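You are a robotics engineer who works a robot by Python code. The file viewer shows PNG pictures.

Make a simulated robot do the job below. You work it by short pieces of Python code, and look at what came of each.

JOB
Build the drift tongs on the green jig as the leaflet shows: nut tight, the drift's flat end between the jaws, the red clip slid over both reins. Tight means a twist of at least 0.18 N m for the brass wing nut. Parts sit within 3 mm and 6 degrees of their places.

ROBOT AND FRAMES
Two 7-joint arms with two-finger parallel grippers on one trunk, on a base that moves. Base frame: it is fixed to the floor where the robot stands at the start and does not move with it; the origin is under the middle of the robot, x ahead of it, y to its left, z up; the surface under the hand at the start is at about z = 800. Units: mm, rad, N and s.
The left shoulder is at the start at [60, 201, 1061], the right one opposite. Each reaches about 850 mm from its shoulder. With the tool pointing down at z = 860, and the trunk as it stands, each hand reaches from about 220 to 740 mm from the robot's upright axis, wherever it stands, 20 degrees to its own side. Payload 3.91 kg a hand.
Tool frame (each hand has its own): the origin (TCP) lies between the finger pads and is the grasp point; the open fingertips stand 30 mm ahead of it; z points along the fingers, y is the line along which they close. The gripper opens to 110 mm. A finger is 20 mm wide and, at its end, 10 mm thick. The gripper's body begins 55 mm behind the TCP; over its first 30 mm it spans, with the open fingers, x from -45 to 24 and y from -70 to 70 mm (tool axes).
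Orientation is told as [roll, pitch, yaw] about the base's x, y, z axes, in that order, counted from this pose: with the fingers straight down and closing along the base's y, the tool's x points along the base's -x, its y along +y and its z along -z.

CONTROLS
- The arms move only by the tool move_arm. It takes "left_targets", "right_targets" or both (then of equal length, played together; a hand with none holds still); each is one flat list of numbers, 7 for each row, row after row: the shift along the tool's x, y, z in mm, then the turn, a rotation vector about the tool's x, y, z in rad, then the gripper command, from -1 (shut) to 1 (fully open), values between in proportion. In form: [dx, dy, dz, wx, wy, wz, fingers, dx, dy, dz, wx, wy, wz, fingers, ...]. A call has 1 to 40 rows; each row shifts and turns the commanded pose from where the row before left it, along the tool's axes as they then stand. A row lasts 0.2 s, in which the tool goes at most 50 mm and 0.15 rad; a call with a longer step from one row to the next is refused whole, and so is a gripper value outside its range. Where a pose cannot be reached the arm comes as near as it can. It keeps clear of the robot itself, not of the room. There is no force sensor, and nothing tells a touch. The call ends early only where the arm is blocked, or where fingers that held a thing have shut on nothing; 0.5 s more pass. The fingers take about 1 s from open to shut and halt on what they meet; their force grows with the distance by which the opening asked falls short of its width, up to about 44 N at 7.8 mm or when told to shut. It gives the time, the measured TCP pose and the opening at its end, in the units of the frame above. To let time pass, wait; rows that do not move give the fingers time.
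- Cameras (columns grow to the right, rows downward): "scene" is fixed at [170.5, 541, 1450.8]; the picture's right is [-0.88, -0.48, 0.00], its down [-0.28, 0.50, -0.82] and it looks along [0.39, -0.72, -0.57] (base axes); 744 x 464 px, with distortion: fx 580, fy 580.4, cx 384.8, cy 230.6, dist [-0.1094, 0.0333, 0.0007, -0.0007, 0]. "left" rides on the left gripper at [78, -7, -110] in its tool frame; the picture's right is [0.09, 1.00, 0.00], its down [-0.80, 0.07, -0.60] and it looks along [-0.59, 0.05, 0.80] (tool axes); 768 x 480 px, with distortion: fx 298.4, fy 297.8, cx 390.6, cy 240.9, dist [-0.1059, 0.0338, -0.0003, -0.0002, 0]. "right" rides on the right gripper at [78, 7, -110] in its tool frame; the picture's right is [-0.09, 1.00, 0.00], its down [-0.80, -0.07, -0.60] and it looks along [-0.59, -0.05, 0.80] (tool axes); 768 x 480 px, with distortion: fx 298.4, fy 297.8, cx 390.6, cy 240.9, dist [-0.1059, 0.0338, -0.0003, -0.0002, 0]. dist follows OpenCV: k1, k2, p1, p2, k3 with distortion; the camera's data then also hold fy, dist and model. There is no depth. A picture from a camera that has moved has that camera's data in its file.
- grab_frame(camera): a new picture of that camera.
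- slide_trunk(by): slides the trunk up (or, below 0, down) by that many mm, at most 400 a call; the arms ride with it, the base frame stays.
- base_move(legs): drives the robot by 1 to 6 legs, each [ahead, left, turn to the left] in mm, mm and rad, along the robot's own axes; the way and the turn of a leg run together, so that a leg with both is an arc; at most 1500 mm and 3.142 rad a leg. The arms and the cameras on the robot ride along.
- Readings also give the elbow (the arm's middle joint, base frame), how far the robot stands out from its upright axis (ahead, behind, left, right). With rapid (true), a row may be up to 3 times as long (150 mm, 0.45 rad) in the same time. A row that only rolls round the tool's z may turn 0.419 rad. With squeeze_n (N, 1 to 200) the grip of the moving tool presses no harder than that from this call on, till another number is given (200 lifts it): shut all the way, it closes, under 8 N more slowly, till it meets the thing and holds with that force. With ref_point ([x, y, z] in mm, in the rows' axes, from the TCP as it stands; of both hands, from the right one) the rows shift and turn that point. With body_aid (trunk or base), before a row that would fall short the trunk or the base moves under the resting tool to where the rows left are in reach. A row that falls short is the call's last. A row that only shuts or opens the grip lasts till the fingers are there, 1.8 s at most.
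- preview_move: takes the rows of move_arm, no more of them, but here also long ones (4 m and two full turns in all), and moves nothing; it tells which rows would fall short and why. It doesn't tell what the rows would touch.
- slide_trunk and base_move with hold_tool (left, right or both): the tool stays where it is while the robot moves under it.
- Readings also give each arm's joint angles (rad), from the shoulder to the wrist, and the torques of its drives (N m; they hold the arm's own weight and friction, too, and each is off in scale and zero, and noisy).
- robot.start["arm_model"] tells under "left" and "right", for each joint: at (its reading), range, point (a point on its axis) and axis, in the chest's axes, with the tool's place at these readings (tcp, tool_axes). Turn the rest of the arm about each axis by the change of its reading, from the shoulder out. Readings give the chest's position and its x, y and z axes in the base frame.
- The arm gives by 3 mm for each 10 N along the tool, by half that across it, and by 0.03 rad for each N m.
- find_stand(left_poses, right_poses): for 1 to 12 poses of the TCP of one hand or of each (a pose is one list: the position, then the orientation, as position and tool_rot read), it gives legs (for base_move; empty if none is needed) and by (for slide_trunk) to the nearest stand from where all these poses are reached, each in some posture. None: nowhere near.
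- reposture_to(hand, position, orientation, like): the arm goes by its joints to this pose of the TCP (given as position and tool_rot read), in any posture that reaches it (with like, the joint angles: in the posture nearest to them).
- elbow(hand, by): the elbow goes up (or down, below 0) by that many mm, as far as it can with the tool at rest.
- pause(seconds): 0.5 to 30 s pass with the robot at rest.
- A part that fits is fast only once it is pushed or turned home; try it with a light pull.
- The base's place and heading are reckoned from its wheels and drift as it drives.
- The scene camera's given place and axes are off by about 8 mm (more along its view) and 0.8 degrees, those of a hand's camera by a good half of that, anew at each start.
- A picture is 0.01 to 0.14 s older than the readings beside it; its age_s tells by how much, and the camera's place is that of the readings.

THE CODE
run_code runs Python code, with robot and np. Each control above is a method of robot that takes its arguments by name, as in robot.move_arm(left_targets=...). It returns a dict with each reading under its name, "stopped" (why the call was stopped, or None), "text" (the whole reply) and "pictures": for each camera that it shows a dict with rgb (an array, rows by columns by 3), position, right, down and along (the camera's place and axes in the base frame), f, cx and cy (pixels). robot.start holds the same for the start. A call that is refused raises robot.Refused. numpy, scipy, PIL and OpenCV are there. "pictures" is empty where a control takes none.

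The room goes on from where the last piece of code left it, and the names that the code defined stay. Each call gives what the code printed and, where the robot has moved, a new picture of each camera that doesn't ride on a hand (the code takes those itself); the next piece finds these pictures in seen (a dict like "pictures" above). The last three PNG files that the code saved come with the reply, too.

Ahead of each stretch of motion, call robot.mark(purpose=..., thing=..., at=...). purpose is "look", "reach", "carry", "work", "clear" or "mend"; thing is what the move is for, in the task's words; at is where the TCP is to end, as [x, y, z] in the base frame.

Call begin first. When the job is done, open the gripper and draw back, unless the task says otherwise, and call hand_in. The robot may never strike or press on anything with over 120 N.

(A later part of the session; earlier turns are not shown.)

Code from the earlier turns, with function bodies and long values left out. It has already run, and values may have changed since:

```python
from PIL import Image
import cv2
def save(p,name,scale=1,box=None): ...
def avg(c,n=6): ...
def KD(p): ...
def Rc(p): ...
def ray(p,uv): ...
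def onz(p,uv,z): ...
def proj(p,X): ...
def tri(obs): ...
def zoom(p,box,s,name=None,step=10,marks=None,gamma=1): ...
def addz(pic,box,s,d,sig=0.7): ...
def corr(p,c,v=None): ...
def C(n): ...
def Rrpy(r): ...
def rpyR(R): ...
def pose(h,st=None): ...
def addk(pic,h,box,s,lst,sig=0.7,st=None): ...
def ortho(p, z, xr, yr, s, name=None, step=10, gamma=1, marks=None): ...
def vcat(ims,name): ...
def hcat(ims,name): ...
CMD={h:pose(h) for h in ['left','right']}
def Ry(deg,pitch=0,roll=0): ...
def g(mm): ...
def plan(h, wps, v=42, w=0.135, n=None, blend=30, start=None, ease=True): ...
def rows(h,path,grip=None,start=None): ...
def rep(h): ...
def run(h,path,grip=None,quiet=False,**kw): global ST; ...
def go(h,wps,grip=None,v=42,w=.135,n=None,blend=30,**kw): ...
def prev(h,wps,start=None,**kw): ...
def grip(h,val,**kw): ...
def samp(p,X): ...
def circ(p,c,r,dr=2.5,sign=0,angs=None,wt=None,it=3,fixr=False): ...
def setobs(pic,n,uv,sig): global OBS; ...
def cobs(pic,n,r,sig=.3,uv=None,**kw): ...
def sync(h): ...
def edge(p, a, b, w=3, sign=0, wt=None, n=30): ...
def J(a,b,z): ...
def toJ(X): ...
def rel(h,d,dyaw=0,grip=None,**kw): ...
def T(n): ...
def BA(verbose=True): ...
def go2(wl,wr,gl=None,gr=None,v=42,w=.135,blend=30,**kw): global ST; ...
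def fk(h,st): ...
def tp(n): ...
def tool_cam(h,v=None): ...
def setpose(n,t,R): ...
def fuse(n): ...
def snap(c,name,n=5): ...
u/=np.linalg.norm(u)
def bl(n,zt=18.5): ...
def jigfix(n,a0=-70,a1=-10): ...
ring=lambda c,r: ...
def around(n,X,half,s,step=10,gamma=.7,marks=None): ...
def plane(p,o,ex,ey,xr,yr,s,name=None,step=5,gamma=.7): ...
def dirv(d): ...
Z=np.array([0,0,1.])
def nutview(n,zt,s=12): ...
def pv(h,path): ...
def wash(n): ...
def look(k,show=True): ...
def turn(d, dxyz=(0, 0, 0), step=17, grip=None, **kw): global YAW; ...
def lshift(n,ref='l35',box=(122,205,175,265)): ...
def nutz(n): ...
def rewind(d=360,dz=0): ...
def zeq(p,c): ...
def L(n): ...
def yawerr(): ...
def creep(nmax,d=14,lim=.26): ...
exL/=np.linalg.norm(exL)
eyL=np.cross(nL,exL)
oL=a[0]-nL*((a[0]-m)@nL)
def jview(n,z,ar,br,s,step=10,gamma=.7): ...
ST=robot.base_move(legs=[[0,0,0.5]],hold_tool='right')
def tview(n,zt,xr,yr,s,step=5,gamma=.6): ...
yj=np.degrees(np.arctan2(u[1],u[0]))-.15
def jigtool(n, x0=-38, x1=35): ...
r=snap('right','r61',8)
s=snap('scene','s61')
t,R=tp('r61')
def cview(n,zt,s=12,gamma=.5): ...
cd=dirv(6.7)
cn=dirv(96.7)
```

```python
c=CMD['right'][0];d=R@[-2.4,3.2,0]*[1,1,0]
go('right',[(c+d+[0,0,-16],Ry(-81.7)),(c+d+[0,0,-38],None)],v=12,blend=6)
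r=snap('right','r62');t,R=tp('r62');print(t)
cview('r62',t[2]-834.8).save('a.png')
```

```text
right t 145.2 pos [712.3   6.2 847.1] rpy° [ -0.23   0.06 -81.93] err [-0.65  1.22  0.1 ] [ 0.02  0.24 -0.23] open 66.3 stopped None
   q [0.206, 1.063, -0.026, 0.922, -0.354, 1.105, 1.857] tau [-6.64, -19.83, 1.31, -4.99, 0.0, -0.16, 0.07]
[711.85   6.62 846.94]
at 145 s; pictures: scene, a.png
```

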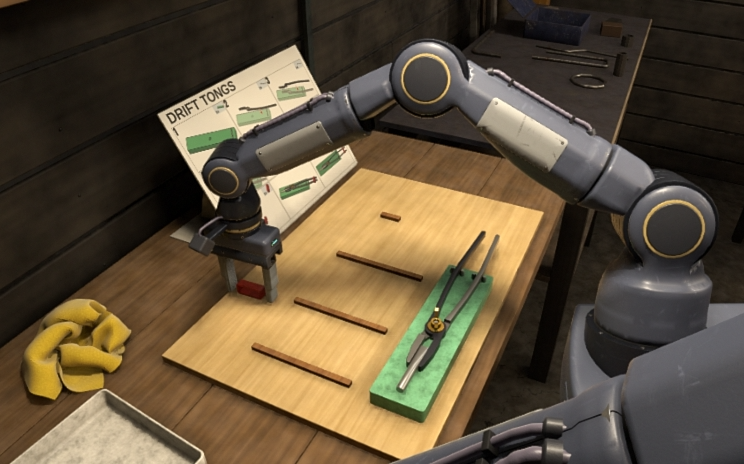

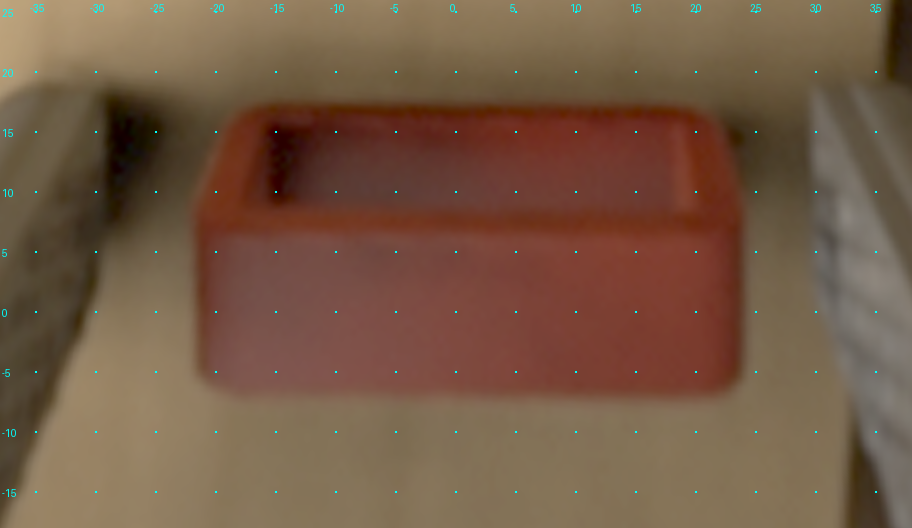

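```python
c,Rr=CMD['right'];q=(c+R@[0,1.1,0],Rr)
run('right',[q,q],-1,squeeze_n=200)
print(ST['right_opening']);assert 40<ST['right_opening']<47
r=snap('right','r63');print(tp('r63')[0])
robot.mark(purpose='carry',thing='red clip',at=[float(x) for x in J(243,0,868).round()])
c=CMD['right'][0];tg=J(300,0,880)
go('right',[(c+[-5,-5,68],None),(tg+[0,0,35],Ry(yj)),(tg,None)],v=36)
r=snap('right','r64',8);s=snap('scene','s64');t,R=tp('r64');print(t,toJ(t))
vcat([cview('r63',12.1,10),cview('r64',12.1,10)],'a.png');save(r,'b.png',2)
vcat([jview(n,846,(210,320),(-28,28),10,step=5) for n in ['r64','r51']],'c.png')
```

```text
right t 146.5 pos [713.1   7.  848.5] rpy° [  0.17   0.23 -81.93] err [-0.94  1.87  1.5 ] [ 0.25 -0.14 -0.23] open 46.1 stopped None
   q [0.206, 1.061, -0.026, 0.922, -0.353, 1.1, 1.855] tau [-6.88, -20.01, 1.4, -5.14, -0.01, -0.06, 0.07]
46.1
[713.43   6.5  847.21]
right t 150.3 pos [ 415.2 -332.5  878.7] rpy° [  0.11  -0.17 -86.52] err [-1.82  2.24 -1.3 ] [-0.16 -0.12  0.33] open 46.1 stopped None
   q [0.826, 0.209, -0.265, 2.105, -0.218, 0.531, 1.101] tau [-1.57, -11.42, 0.35, -2.71, -0.02, -0.11, 0.09]
[ 415.24 -332.81  878.51] [297.97  -1.67 878.51]
at 150 s; pictures: scene, a.png, b.png, c.png
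```

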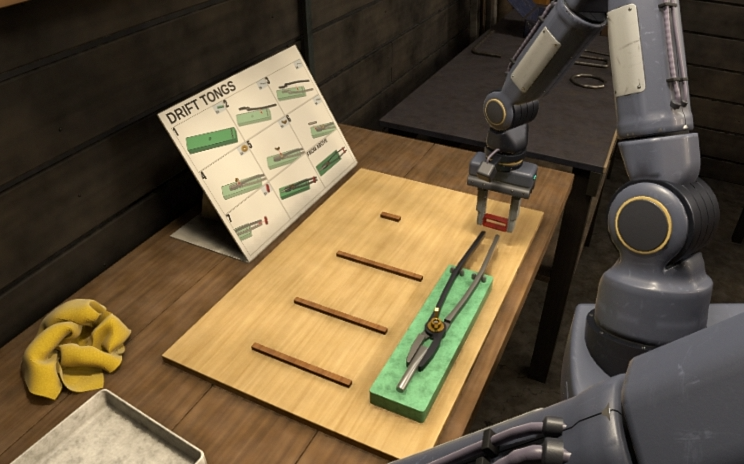

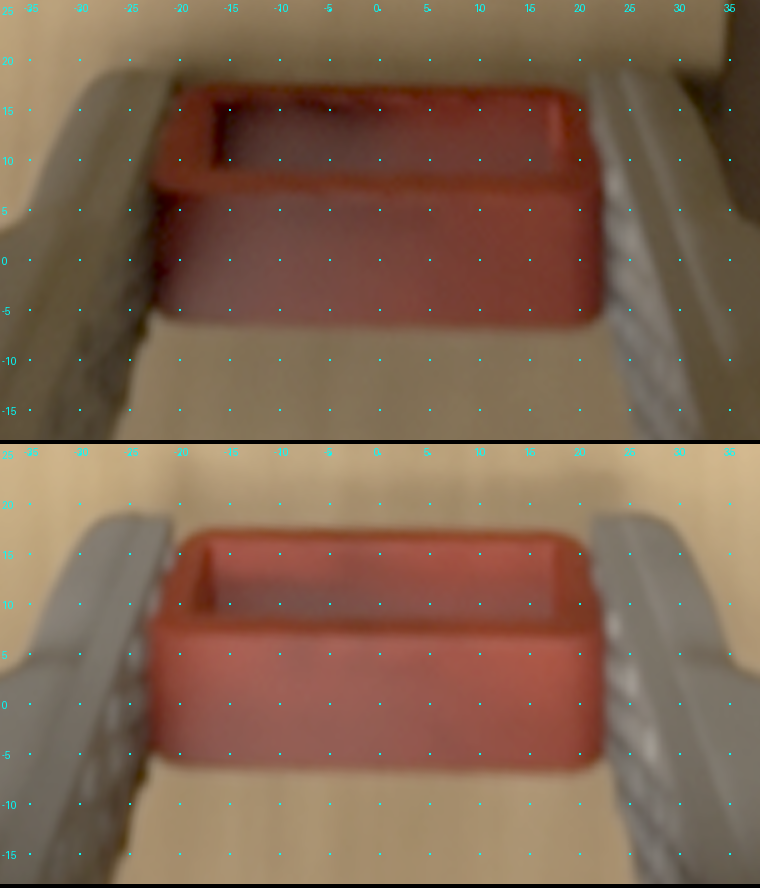

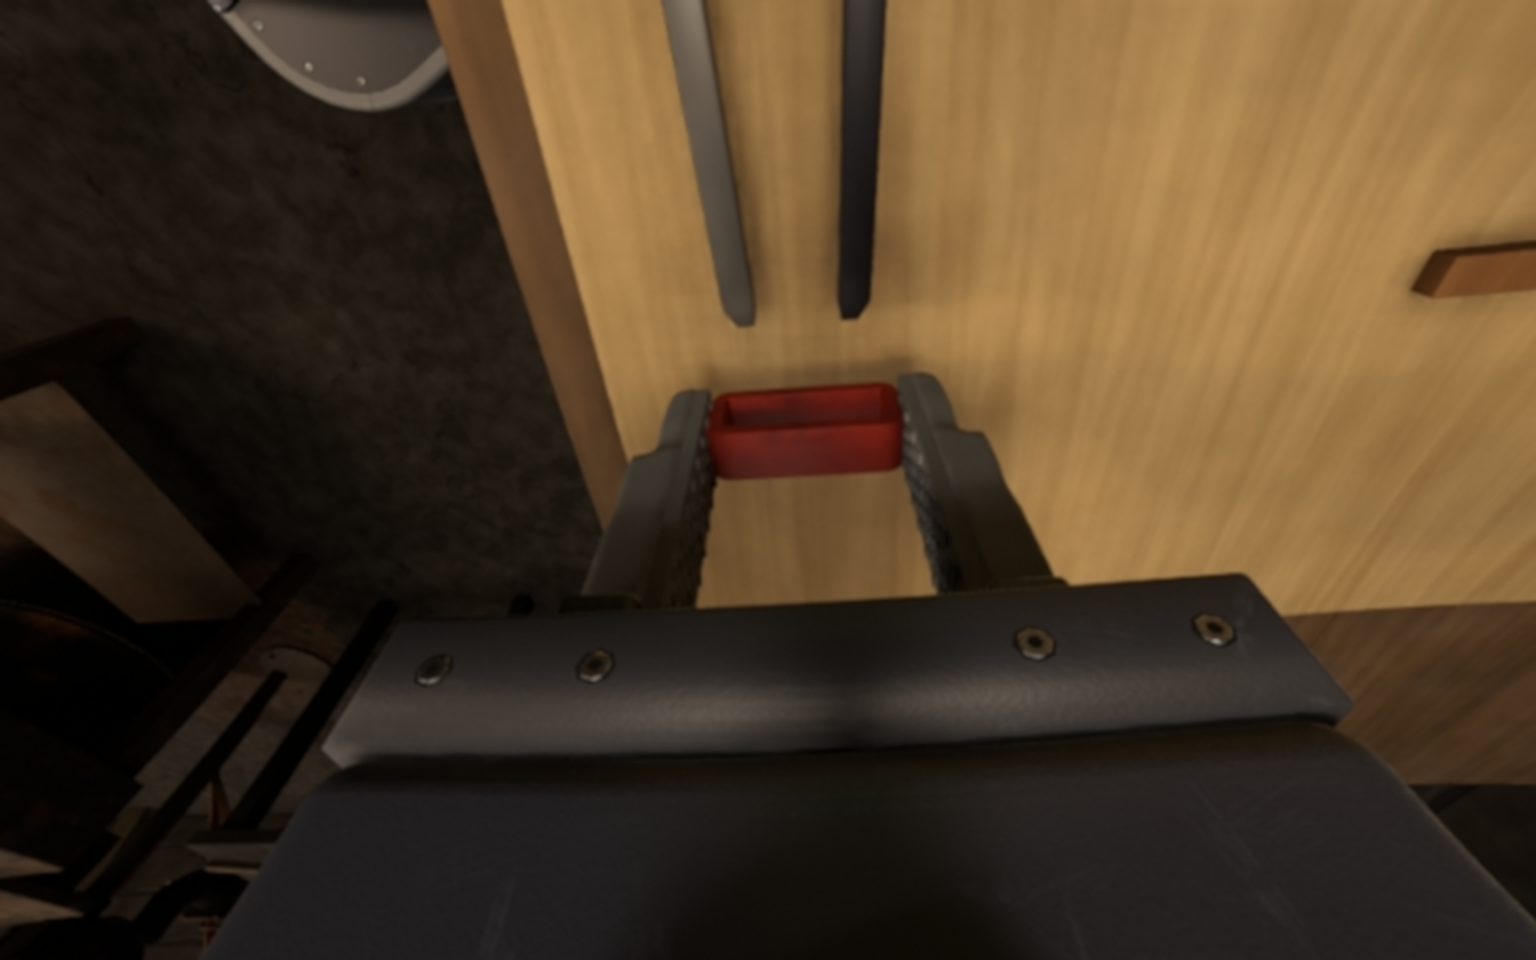

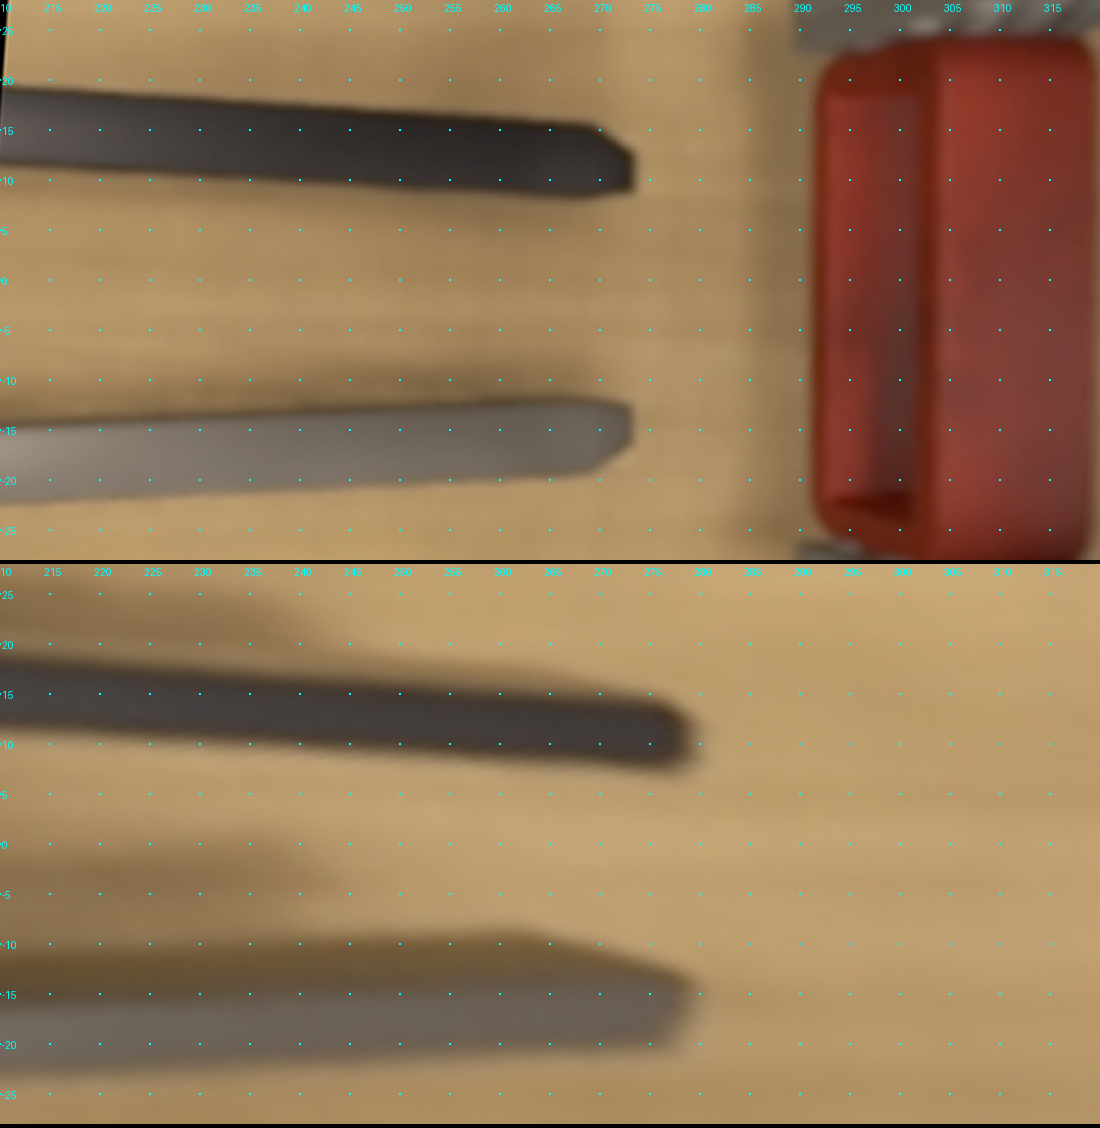

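```python
um=dirv(np.degrees(np.arctan2(u[1],u[0]))-.35);vm=np.cross(Z,um)
c=CMD['right'][0]
go('right',[(c-um*6+[0,0,-10.6],Ry(yj-.4)),(c-um*16+[0,0,-10.6],None)],v=6,blend=4)
def reintool(n,x0=30,x1=75):
    t,R=tp(n);p=C(n);ex=R[:,0]*[1,1,0];ex/=np.linalg.norm(ex);ey=-np.cross(Z,ex);o=np.r_[t[:2],846];a=toJ(t)[0];out=[]
    for side in [1,-1]:
        for io in [1,-1]:
            f=lambda x:side*(14.0+(265-(a-x))*.056+io*3.7)
            e=edge(p,o+ex*x0+ey*f(x0),o+ex*x1+ey*f(x1),2.8,-side*io,[1,0,-1]);out.append([(e[0]-o)@ey,(e[1]-o)@ey,e[2]])
    out=np.array(out);print(n,'tcpJ',toJ(t),'mid',out.mean(0)[:2],'outer',(out[0]-out[2])[:2],'centres',((out[0]+out[1]-out[2]-out[3])/2)[:2],out[:,2])
def cl(k):
    r=snap('right','r%d'%k,6);s=snap('scene','s%d'%k,8);t,R=tp('r%d'%k);reintool('r%d'%k)
    hcat([plane(T('r%d'%k),[0,0,t[2]-849.5],[0,1,0],[1,0,0],(-32,32),(-45,30),11,gamma=.6),zoom(s,(468,200,524,264),13,None,10,gamma=.7)],'a.png')
reintool('r64');cl(65)
t,R=tp('r65')
for n in ['s64','s65']:
    tt,RR=tp('r'+n[1:]);print(proj(C(n),tt+RR@[7,0,22.1]))
print(proj(C('s65'),np.array([J(272,b,846) for b in [11,-14.5]])))
```

```text
right t 151.8 pos [ 414.5 -316.7  868. ] rpy° [ -0.11  -0.23 -87.09] err [-1.69  2.06 -1.4 ] [-0.23  0.1   0.15] open 46.1 stopped None
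   q [0.777, 0.234, -0.276, 2.136, -0.246, 0.487, 1.178] tau [-1.53, -11.12, 0.34, -2.73, 0.04, -0.06, 0.02]
r64 tcpJ [297.97  -1.67 878.51] mid [-0.18  0.26] outer [35.41 40.57] centres [27.61 32.52] [0.05 0.06 0.05 0.08]
r65 tcpJ [282.43  -0.9  868.32] mid [-1.48 -1.41] outer [37.32 42.28] centres [29.47 34.21] [0.05 0.06 0.04 0.1 ]
[495.1  223.71]
[491.56 232.53]
[[484.75 231.95]
 [498.19 235.54]]
at 152 s; pictures: scene, a.png
```

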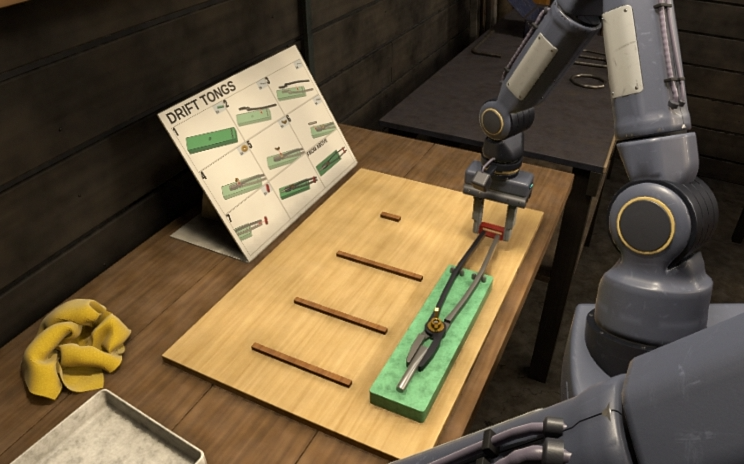

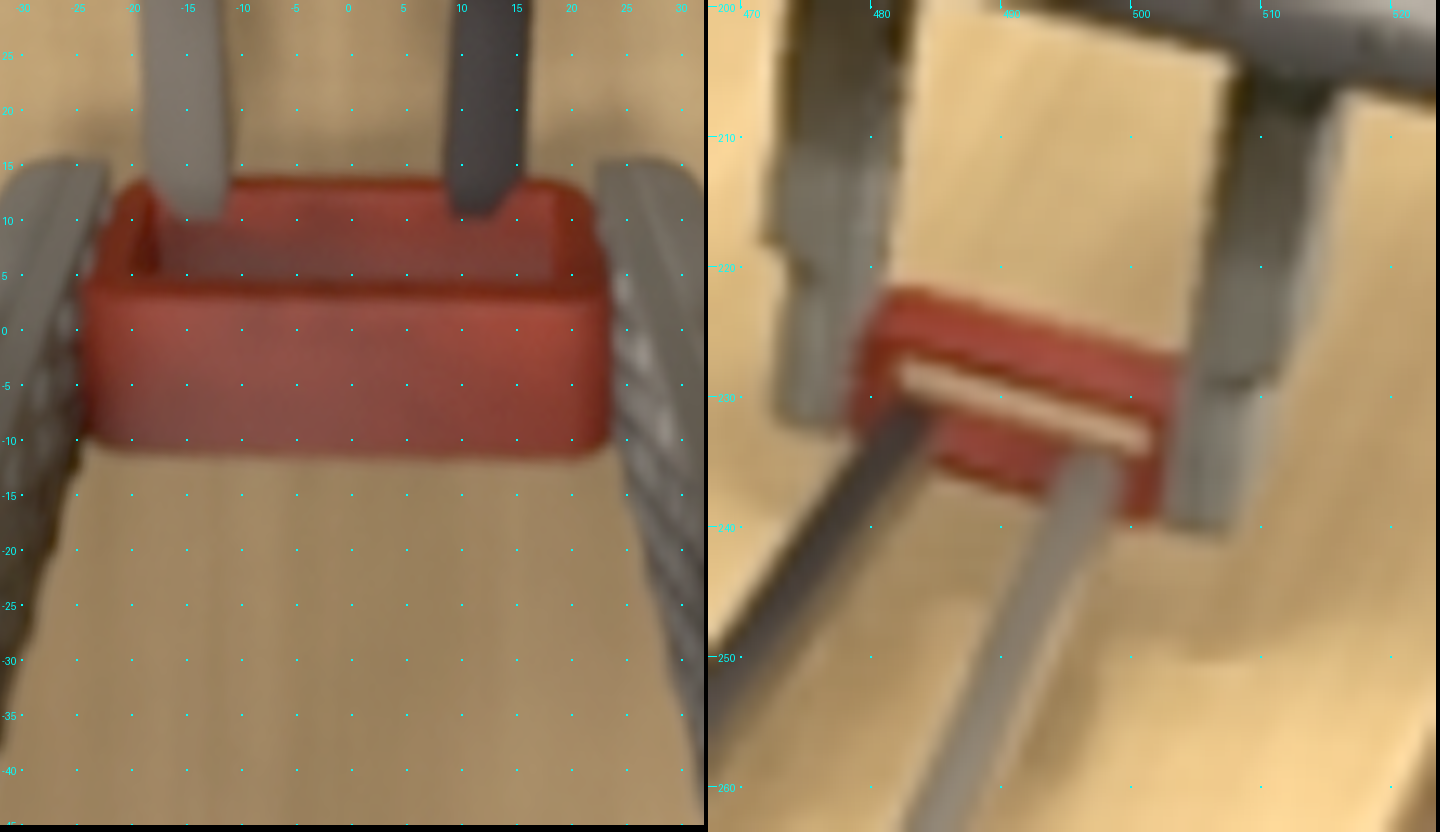

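```python
t,R=tp('r65');r=C('r65');s=C('s65');zt=t[2]-849.5
def tt_(x,y,uv):
    X,e=tri([(r,proj(T('r65'),np.array([x,y,zt]))),(s,uv)]);return R.T@(X-t),toJ(X),e
for nm,a in [('black tip',(10.4,11.6,(483.8,230.0))),('grey tip',(10.1,-14,(497.2,233.8))),('clip bottom near',(13.9,-.2,(490.4,237.3))),('clip top near',(3.0,-.3,(490.8,226.9))),('clip top far',(-11.5,-.3,(492.9,224.3)))]: print(nm,tt_(*a))
# outline overlay: clip face and reins as modelled
pts=[t+R@[7.1,y,z] for y in np.linspace(-21,21,8) for z in [12.1,32]]+[t+R@[-6.7,y,12.1] for y in np.linspace(-21,21,8)]
pts+=[t+R@[10.2,y+d,z] for y in [11.6,-14] for d in [-2,2] for z in [18.8]]
pts+=[t+R@[x,-1.45+sd*(14.7+(x-30)*.053)+d,22.3+dz] for sd in [1,-1] for x in [20,40,60] for d,dz in [(-3.3,4.5),(3.3,-4.5)]]
zoom(s,(468,212,514,258),22,'a.png',10,gamma=.7,marks=proj(s,np.array(pts)))
vcat([plane(C(n),J(0,b,0),u,Z,(220,290),(830,862),14,step=5,gamma=.6) for n,b in [('r51',-14.5),('r51',11.5),('r22',12)]],'b.png')
```

```text
black tip (array([11.51, 12.61, 17.6 ]), array([271.07,  11.78, 850.68]), [array([ 2.3, -1. ]), array([0.7, 0. ])])
grey tip (array([ 11.55, -12.78,  17.56]), array([270.86, -13.61, 850.74]), [array([ 2. , -1.5]), array([ 0.6, -0.2])])
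clip bottom near (array([ 6.93,  0.24, 32.82]), array([275.62,  -0.63, 835.48]), [array([ 1.3, -0.7]), array([ 0.4, -0.1])])
clip top near (array([10.52,  0.87,  7.47]), array([271.94,   0.04, 860.82]), [array([ 2.1, -1.3]), array([ 0.6, -0.1])])
clip top far (array([-5.02,  1.05, 11.18]), array([287.49,   0.12, 857.17]), [array([ 2.4, -1.7]), array([ 0.8, -0.2])])
at 152 s; pictures: a.png, b.png
```

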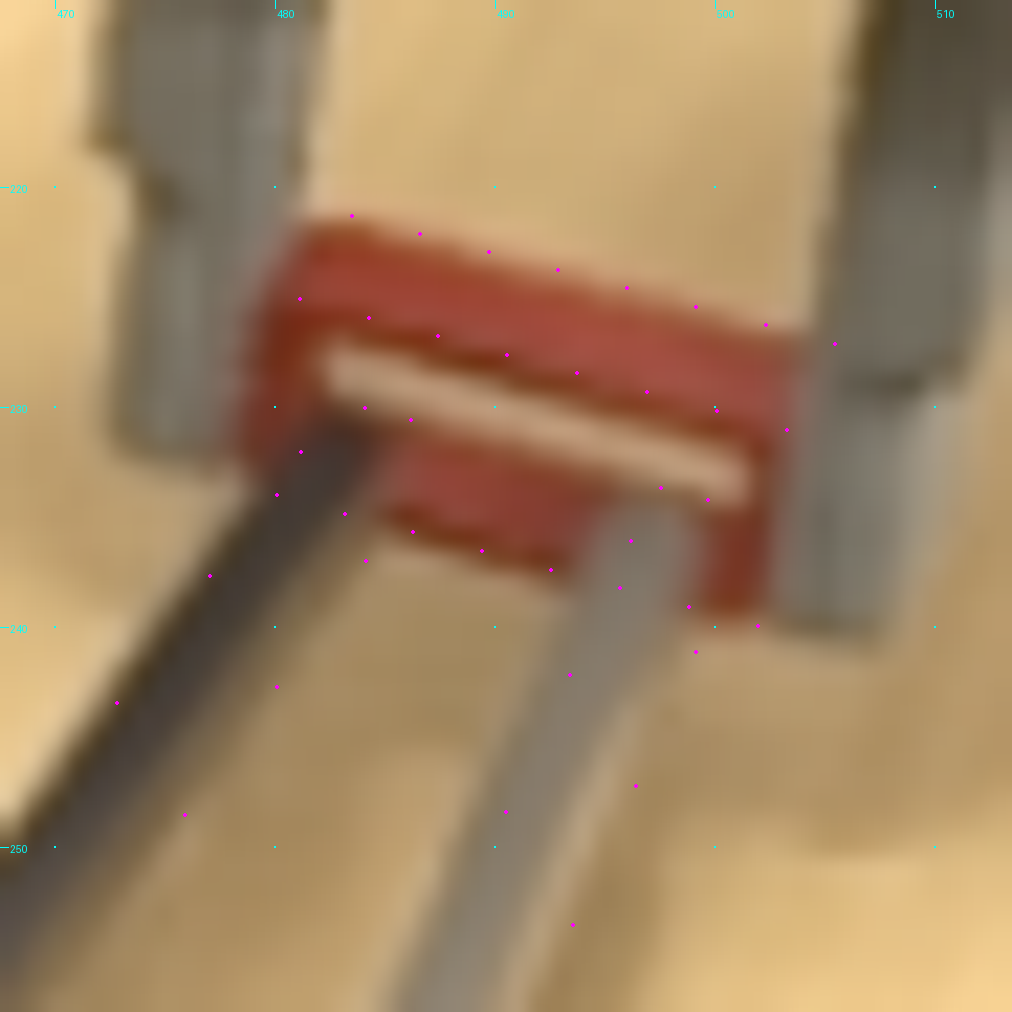

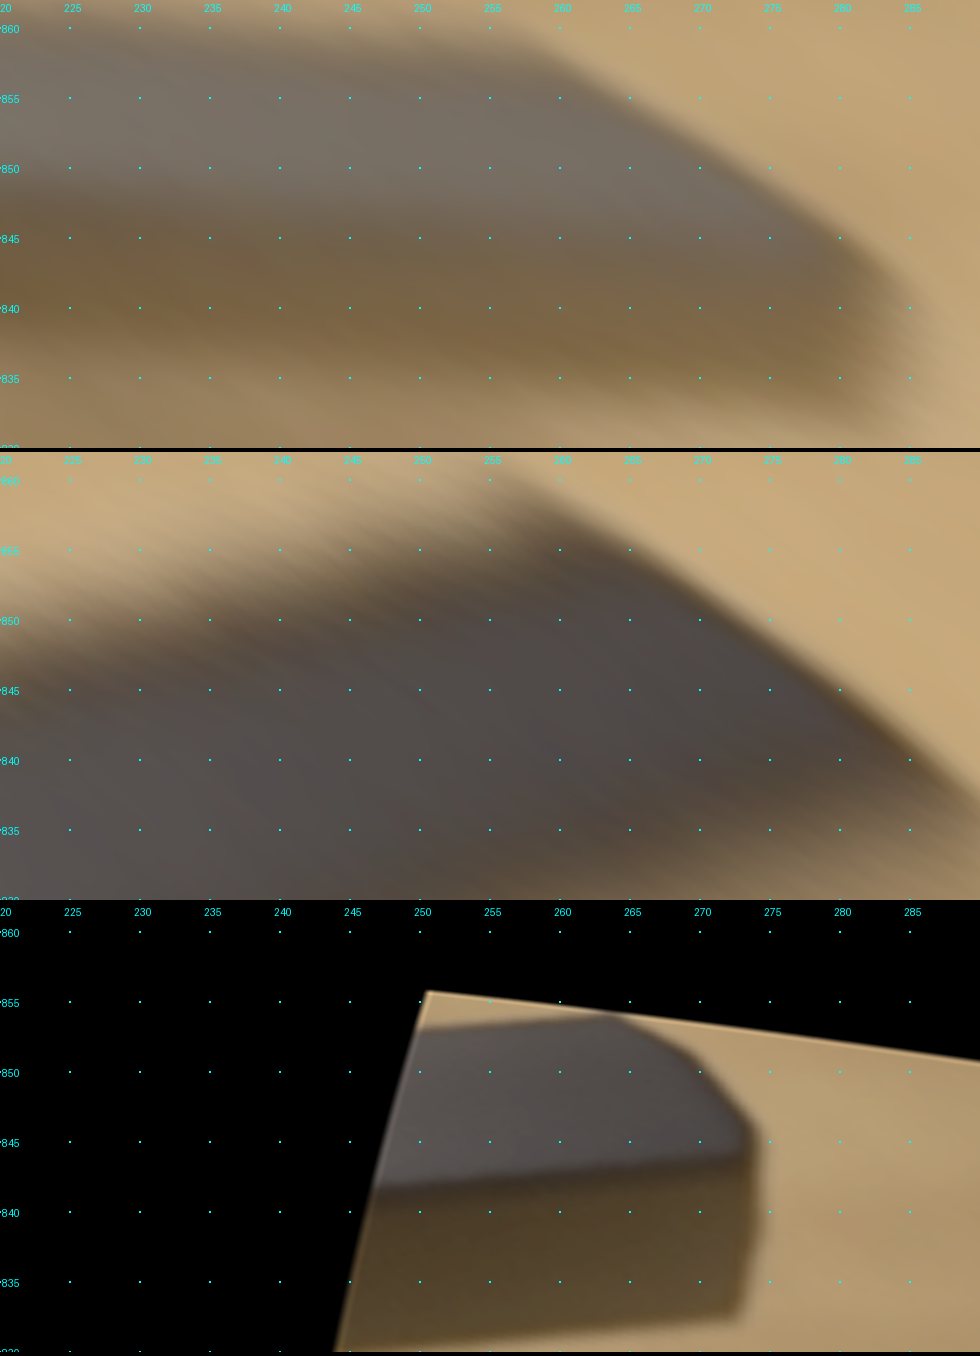

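```python
robot.mark(purpose='work',thing='red clip, slid over both reins',at=[float(x) for x in J(241,-2,868).round()])
c=CMD['right'][0];d=-vm*1.3+[0,0,-.4]
go('right',[(c+d-um*1.5,None),(c+d-um*20,None)],v=4,blend=2)
cl(66)
```

```text
right t 153.4 pos [ 413.  -297.5  868.4] rpy° [ -0.11  -0.23 -87.15] err [-0.86  1.36 -0.6 ] [-0.23  0.1   0.1 ] open 46.1 stopped None
   q [0.71, 0.229, -0.29, 2.176, -0.29, 0.466, 1.272] tau [-1.63, -10.85, 0.7, -2.6, 0.1, -0.03, 0.01]
r66 tcpJ [262.64  -1.21 867.7 ] mid [-0.59 -0.5 ] outer [39.54 44.68] centres [31.68 36.56] [0.04 0.06 0.04 0.07]
at 153 s; pictures: scene, a.png
```

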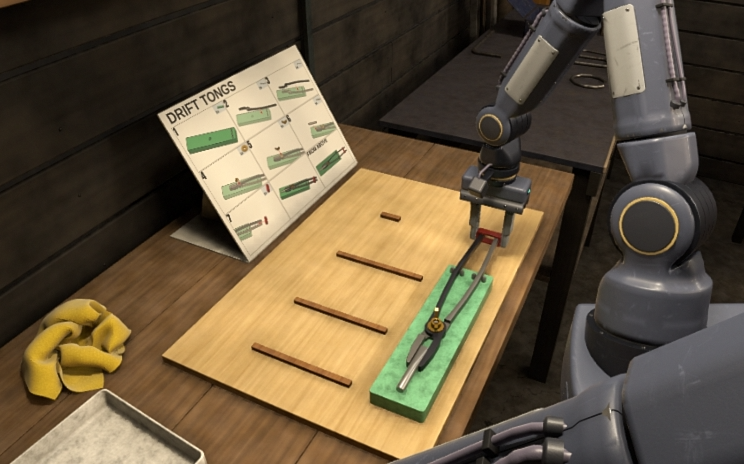

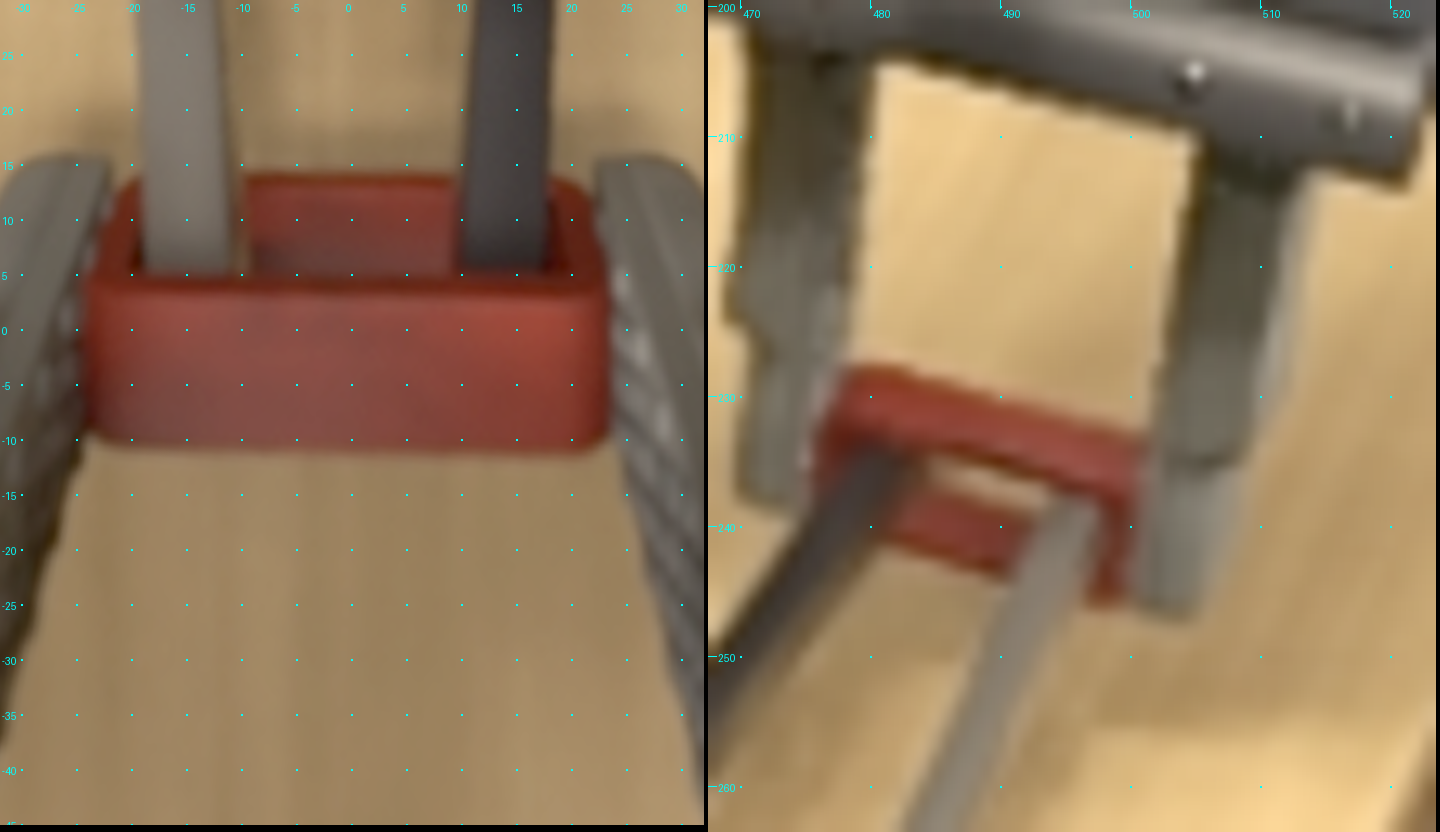

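```python
rel('right',-um*19-vm*.3,v=4)
cl(67)
def tips(n):
    t,R=tp(n);zt=t[2]-851;o=[]
    for y in [12.2,-13]:
        e=edge(T(n),(-30,y-.8,17.3),(-30,y+.8,17.3),9,1,[1,0,-1],n=5);o.append(e[0][0])
    print(n,'tips at tool x',np.array(o))
tips('r67')
def jigmoved(n,ref='s65'):
    for nm,box in [('jig end',(366,365,440,425)),('nut',(420,312,450,345))]:
        print(nm,lshift(n,ref,box),end=' ')
    print()
jigmoved('s67')
```

```text
right t 155.2 pos [ 411.2 -278.9  868.6] rpy° [  0.17  -0.23 -87.15] err [-1.38  1.   -0.4 ] [-0.22 -0.18  0.1 ] open 46.1 stopped None
   q [0.691, 0.218, -0.246, 2.215, -0.365, 0.454, 1.398] tau [-2.09, -10.05, 0.54, -1.27, -0.01, 0.34, 0.09]
r67 tcpJ [243.92  -1.81 868.05] mid [0.15 0.14] outer [41.9  47.04] centres [34.01 38.78] [0.04 0.07 0.04 0.12]
r67 tips at tool x [-27.46 -27.45]
jig end [-0.01  0.  ] nut [-0.06  0.  ]
at 155 s; pictures: scene, a.png
```

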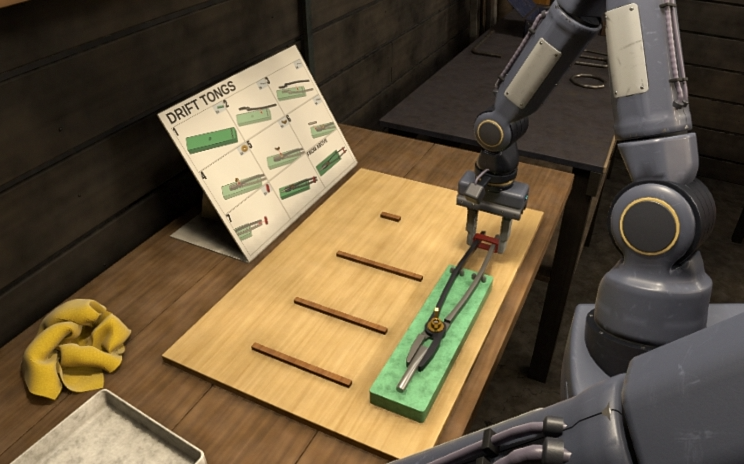

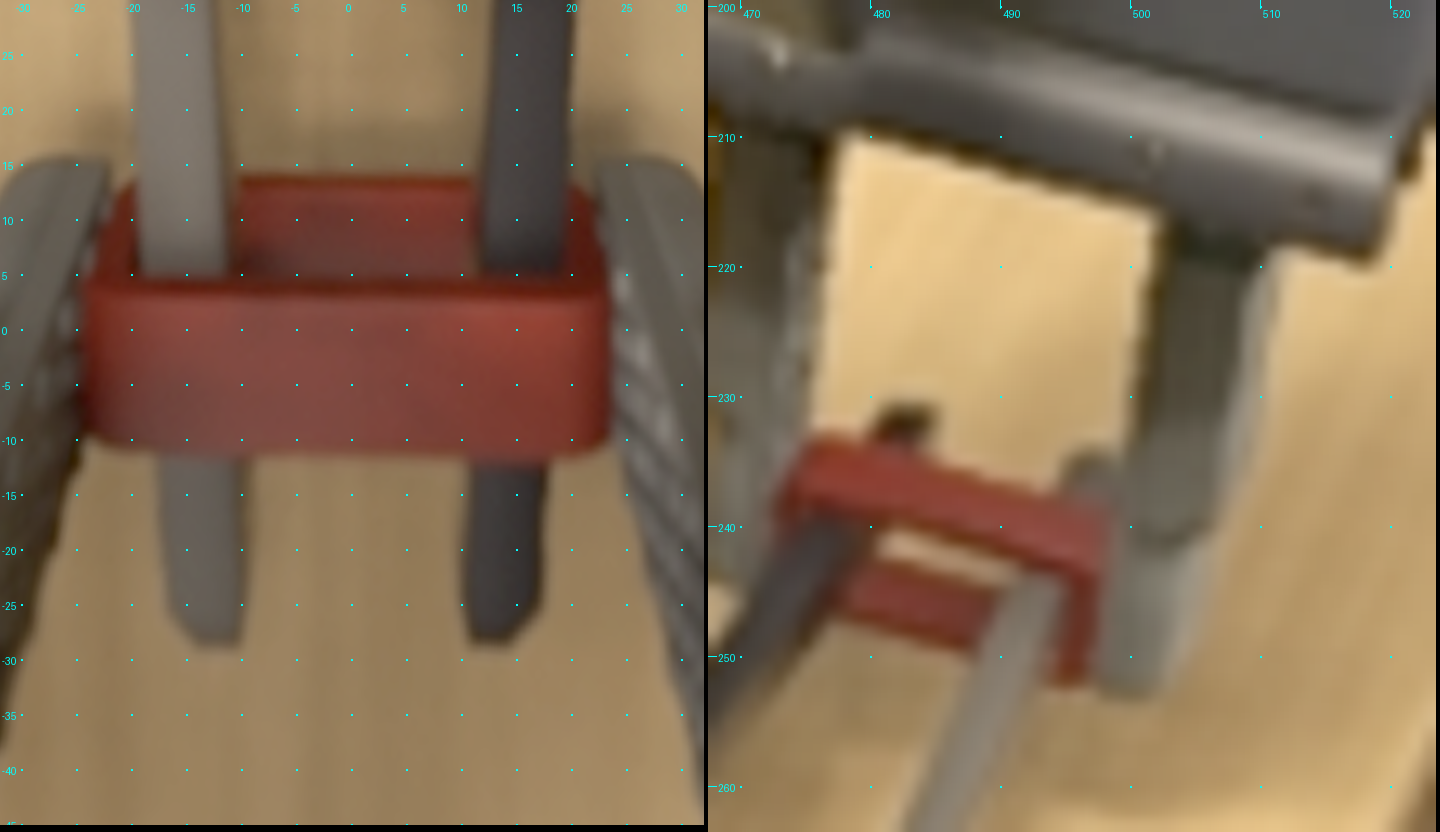

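```python
rel('right',-um*3.8+vm*.3,v=1.5)
cl(68);tips('r68');jigmoved('s68')
```

```text
right t 156.2 pos [ 411.  -275.   867.5] rpy° [  0.17  -0.23 -87.15] err [-1.69  1.09 -1.5 ] [-0.22 -0.18  0.1 ] open 46.1 stopped None
   q [0.679, 0.22, -0.248, 2.218, -0.37, 0.454, 1.415] tau [-2.25, -9.24, 0.7, -1.34, -0.03, 0.29, 0.08]
r68 tcpJ [240.03  -2.14 867.39] mid [-0.02 -0.03] outer [42.08 47.12] centres [34.2  38.86] [0.07 0.07 0.38 0.54]
r68 tips at tool x [-31.09 -30.96]
jig end [-0.    0.01] nut [-0.04  0.03]
at 156 s; pictures: scene, a.png
```

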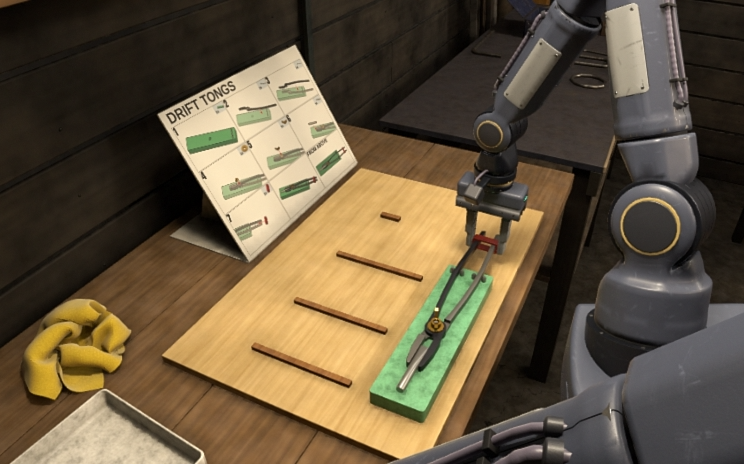

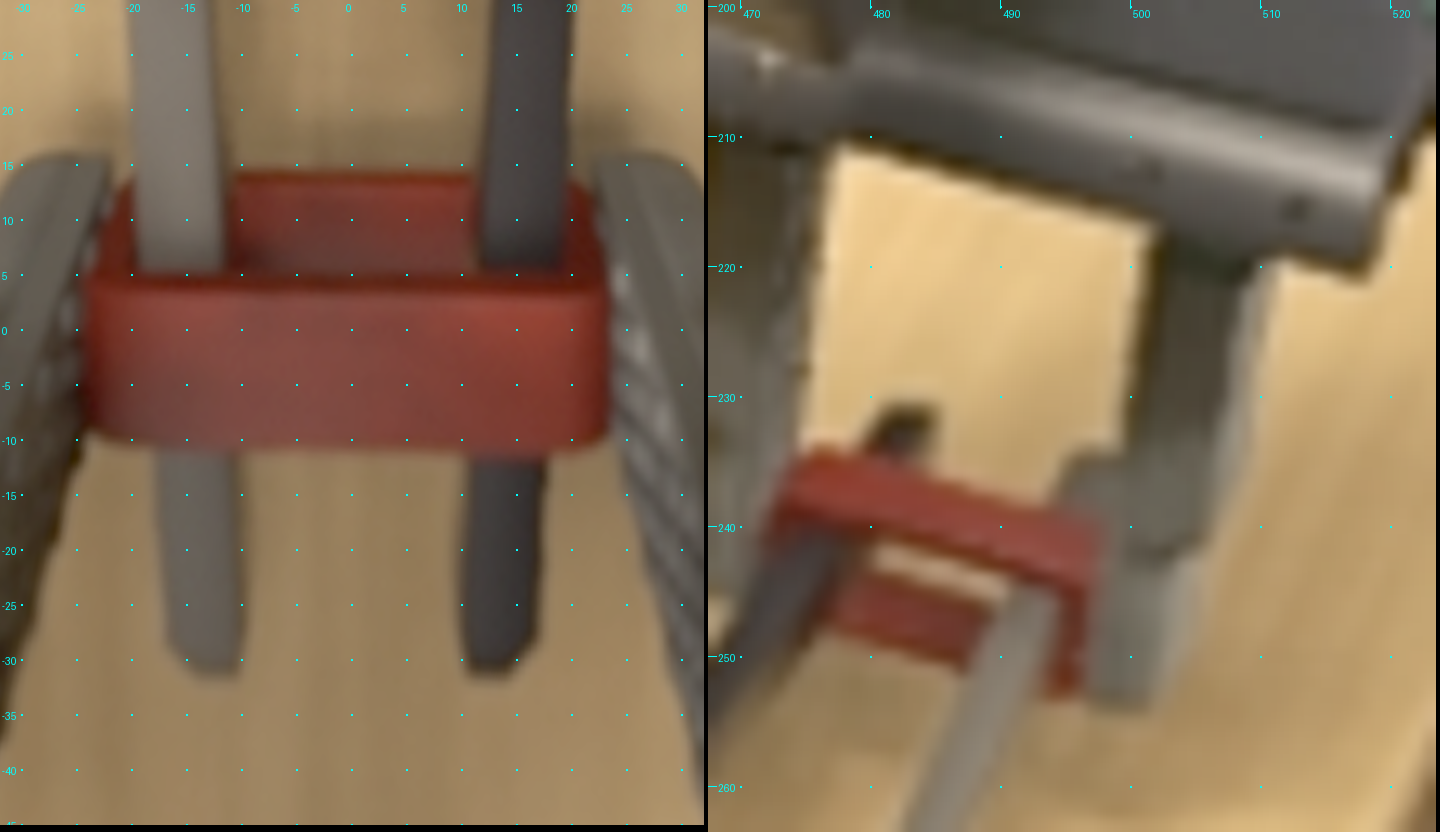

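```python
rel('right',-um*1.8,n=3)
cl(69);tips('r69');jigmoved('s69')
```

```text
right t 156.9 pos [ 411.8 -272.8  867.8] rpy° [  0.    -0.23 -87.15] err [-0.79  1.49 -1.2 ] [-0.23 -0.01  0.1 ] open 46.1 stopped None
   q [0.67, 0.22, -0.248, 2.22, -0.375, 0.454, 1.426] tau [-1.84, -9.35, 0.41, -1.7, 0.01, 0.14, 0.04]
r69 tcpJ [237.73  -1.4  867.49] mid [-0.19 -0.2 ] outer [42.27 47.44] centres [34.46 39.13] [0.07 0.11 0.51 0.76]
r69 tips at tool x [-32.95 -32.91]
jig end [-0.    0.01] nut [-0.04  0.01]
at 157 s; pictures: scene, a.png
```

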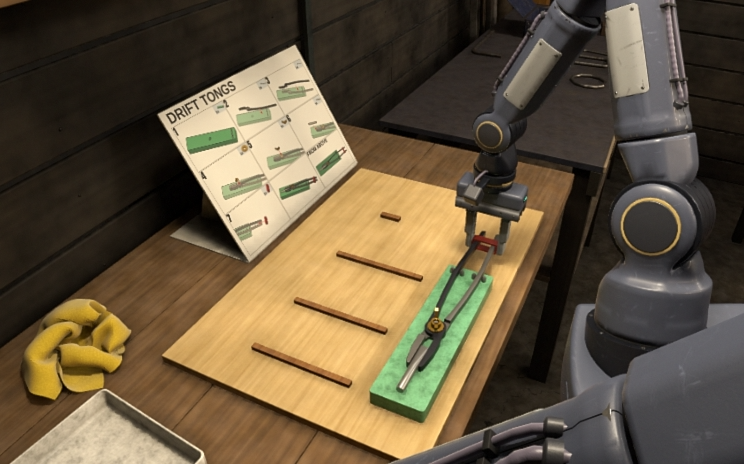

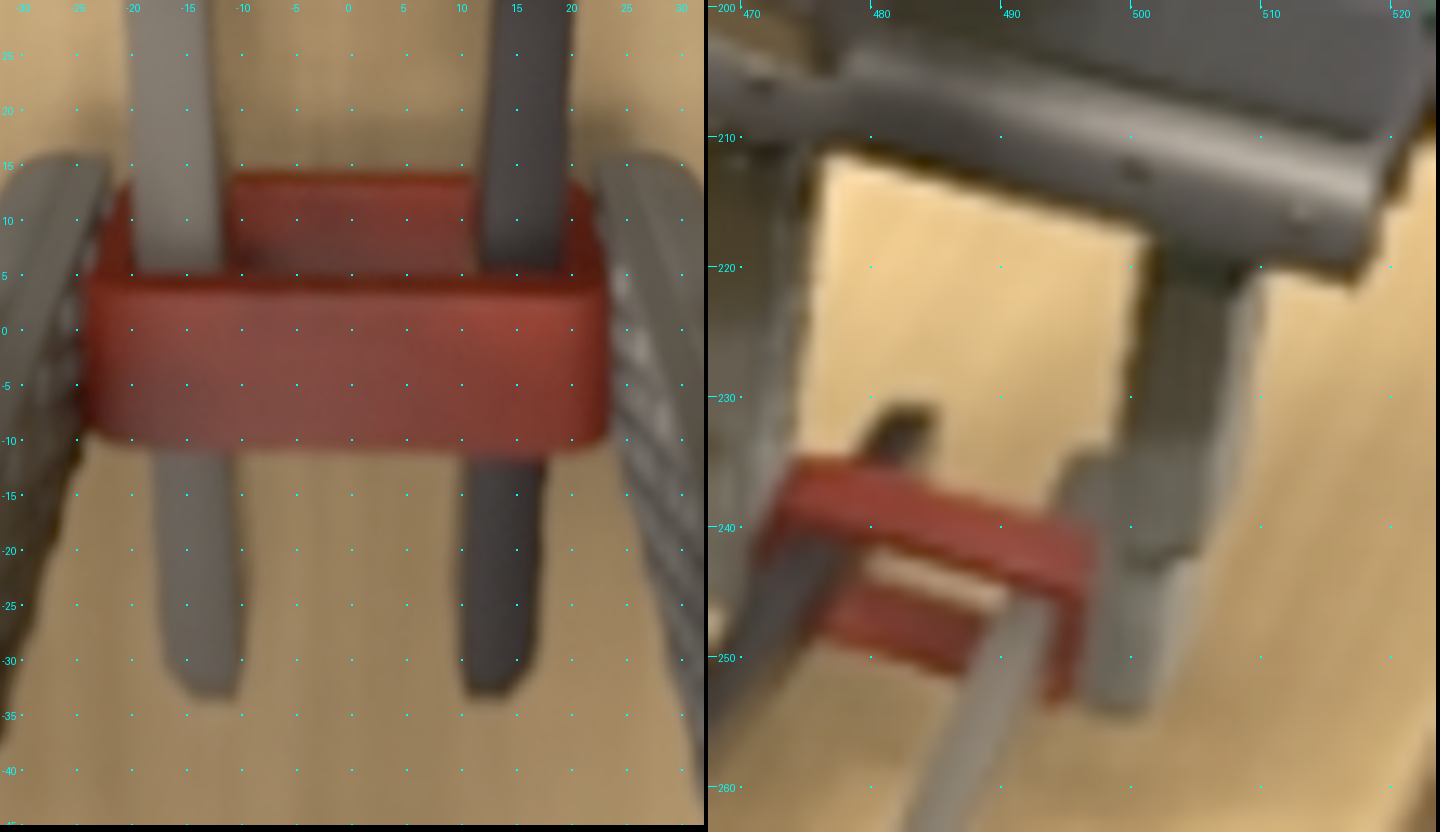

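```python
from scipy.ndimage import gaussian_filter
ra=np.array([22,60,80,110,145,180,210,241,265,268.,271.]);rb=np.array([10.5,15,17,18.6,19,18.3,17,15.3,14,13.8,13.3]);rw=np.array([4.5,3.8,3.7,3.7,3.6,3.6,3.6,3.6,3.6,3.5,2])
def render(P,ac,at,xr,yr,s,top=False):
    H_,W_=int((yr[1]-yr[0])*s),int((xr[1]-xr[0])*s);k=4
    lab=np.zeros((H_*k,W_*k),np.uint8)
    def poly(X,c):
        X=np.array(X,float);q=P(X);px=np.c_[(q[:,0]-xr[0])*s*k-.5,(yr[1]-q[:,1])*s*k-.5]
        cv2.fillConvexPoly(lab,cv2.convexHull(np.round(px*16).astype(np.int32)),c,shift=4)
    oc=[(a,b) for a in(-139.4,163.2) for b in(-37.5,37.5)]+[(a,b) for a in(-137.2,161) for b in(-39.7,39.7)]
    poly([(a,b,z) for a,b in oc for z in(0,-25.4)],1);poly([(a,b,0) for a,b in oc],2)
    box=lambda a,b,z:[(i,j,l) for i in a for j in b for l in z]
    def rein(sg,c,lo,hi):
        A=ra.copy();A[-3:]+=at-271;aa=np.unique(np.clip(A,lo,hi))
        for i in range(len(aa)-1): poly([(a,sg*np.interp(a,A,rb)+d*np.interp(a,A,rw),z) for a in aa[i:i+2] for d,z in[(-1,2),(1,2),(-1,10),(1,10),(-.5,0),(.5,0),(-.5,12),(.5,12)]],c)
    A=(ac-6.9,ac+6.9)
    poly(box(A,(-23,23),(-2,14))+box(A,(-21,21),(-4,16)),5)
    for sg,c in[(1,3),(-1,4)]: rein(sg,c,0,300)
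    poly(box(A,(-23,-21),(-2,14))+box(A,(-21,-20),(-4,16)),5);poly(box(A,(-23,23),(14,))+box(A,(-21,21),(16,)),6)
    return lab
def fitpanel(n,xr,yr,x0,mk,top,s=6,mask=None,sig=(.6,.6)):
    img=np.array(plane(C(n),oL,exL,eyL,xr,yr,s,step=0,gamma=1)).astype(float)
    H_,W_=img.shape[:2];gy,gx=np.mgrid[:H_,:W_];X=xr[0]+(gx+.5)/s;Y=yr[1]-(gy+.5)/s;m=np.ones((H_,W_),bool) if mask is None else mask(X,Y)
    def f(x,ret=False):
        lab=render(mk(x),x[0],x[1],xr,yr,s);ed=(cv2.morphologyEx(lab,cv2.MORPH_GRADIENT,np.ones((3,3),np.uint8))>0)
        F=[gaussian_filter(cv2.resize(M.astype(np.float32),(W_,H_),interpolation=cv2.INTER_AREA),(abs(x[3])*s,abs(x[2])*s)) for M in [lab==c for c in range(7)]+[ed]]
        F+=[F[0]*gx/W_,F[0]*gy/H_];F=np.stack(F,-1);co=np.linalg.lstsq(F[m],img[m],rcond=None)[0]
        return F@co if ret else (F[m]@co-img[m]).ravel()
    x=np.array(x0,float);st=np.r_[.4,.4,.08,.08,[.12]*(len(x)-4)]
    for it in range(10):
        r0=f(x);Jm=np.stack([(f(x+d)-f(x-d))/2 for d in np.diag(st)],1)
        dx=np.linalg.lstsq(Jm,-r0,rcond=None)[0];x=x+np.clip(dx,-6,6)*st
    print(n,'clip',x[0].round(1),'tips',x[1].round(1),'diff',(x[1]-x[0]).round(1),x[2:],'rms',f(x).std().round(2))
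    return hcat([Image.fromarray(img.astype(np.uint8)),Image.fromarray(np.clip(f(x,True),0,255).astype(np.uint8))],None)
mk8=lambda x:(lambda X:np.c_[x[4]+((X[:,0]-163)*x[6]+X[:,1]*x[8]+X[:,2]*x[10])/100,x[5]+((X[:,0]-163)*x[7]+X[:,1]*x[9]+X[:,2]*x[11])/100])
mk9=lambda x:(lambda X:np.c_[x[4]+((X[:,0]-163)*x[6]+X[:,1]*x[8])/100,x[5]+((X[:,0]-163)*x[7]+X[:,1]*x[9])/100])
ims=[fitpanel('r52',(150,281),(18,66),[241,271,.5,.5,244.5,37.8,28.6,-7.7,10.5,18.5,0,23],mk8,False,mask=lambda X,Y:(X>212)|(Y<54-(X-154)*.27+1.5))]
ims.append(fitpanel('s51',(284,415),(22,60),[241,271,1.5,1,378.3,40,30.3,-1,0,29],mk9,True,mask=lambda X,Y:(X>345)|(X<290)|(abs(Y-40.5)>8)))
vcat(ims,'a.png')
```

```text
r52 clip 243.2 tips 272.6 diff 29.4 [  0.95   0.54 243.96  37.95  28.76  -7.72  10.61  19.33  -2.84  25.04] rms 6.85
s51 clip 241.3 tips 273.1 diff 31.8 [  1.9    1.17 378.83  39.95  30.23  -0.45  -2.08  30.09] rms 6.26
at 157 s; pictures: a.png
```

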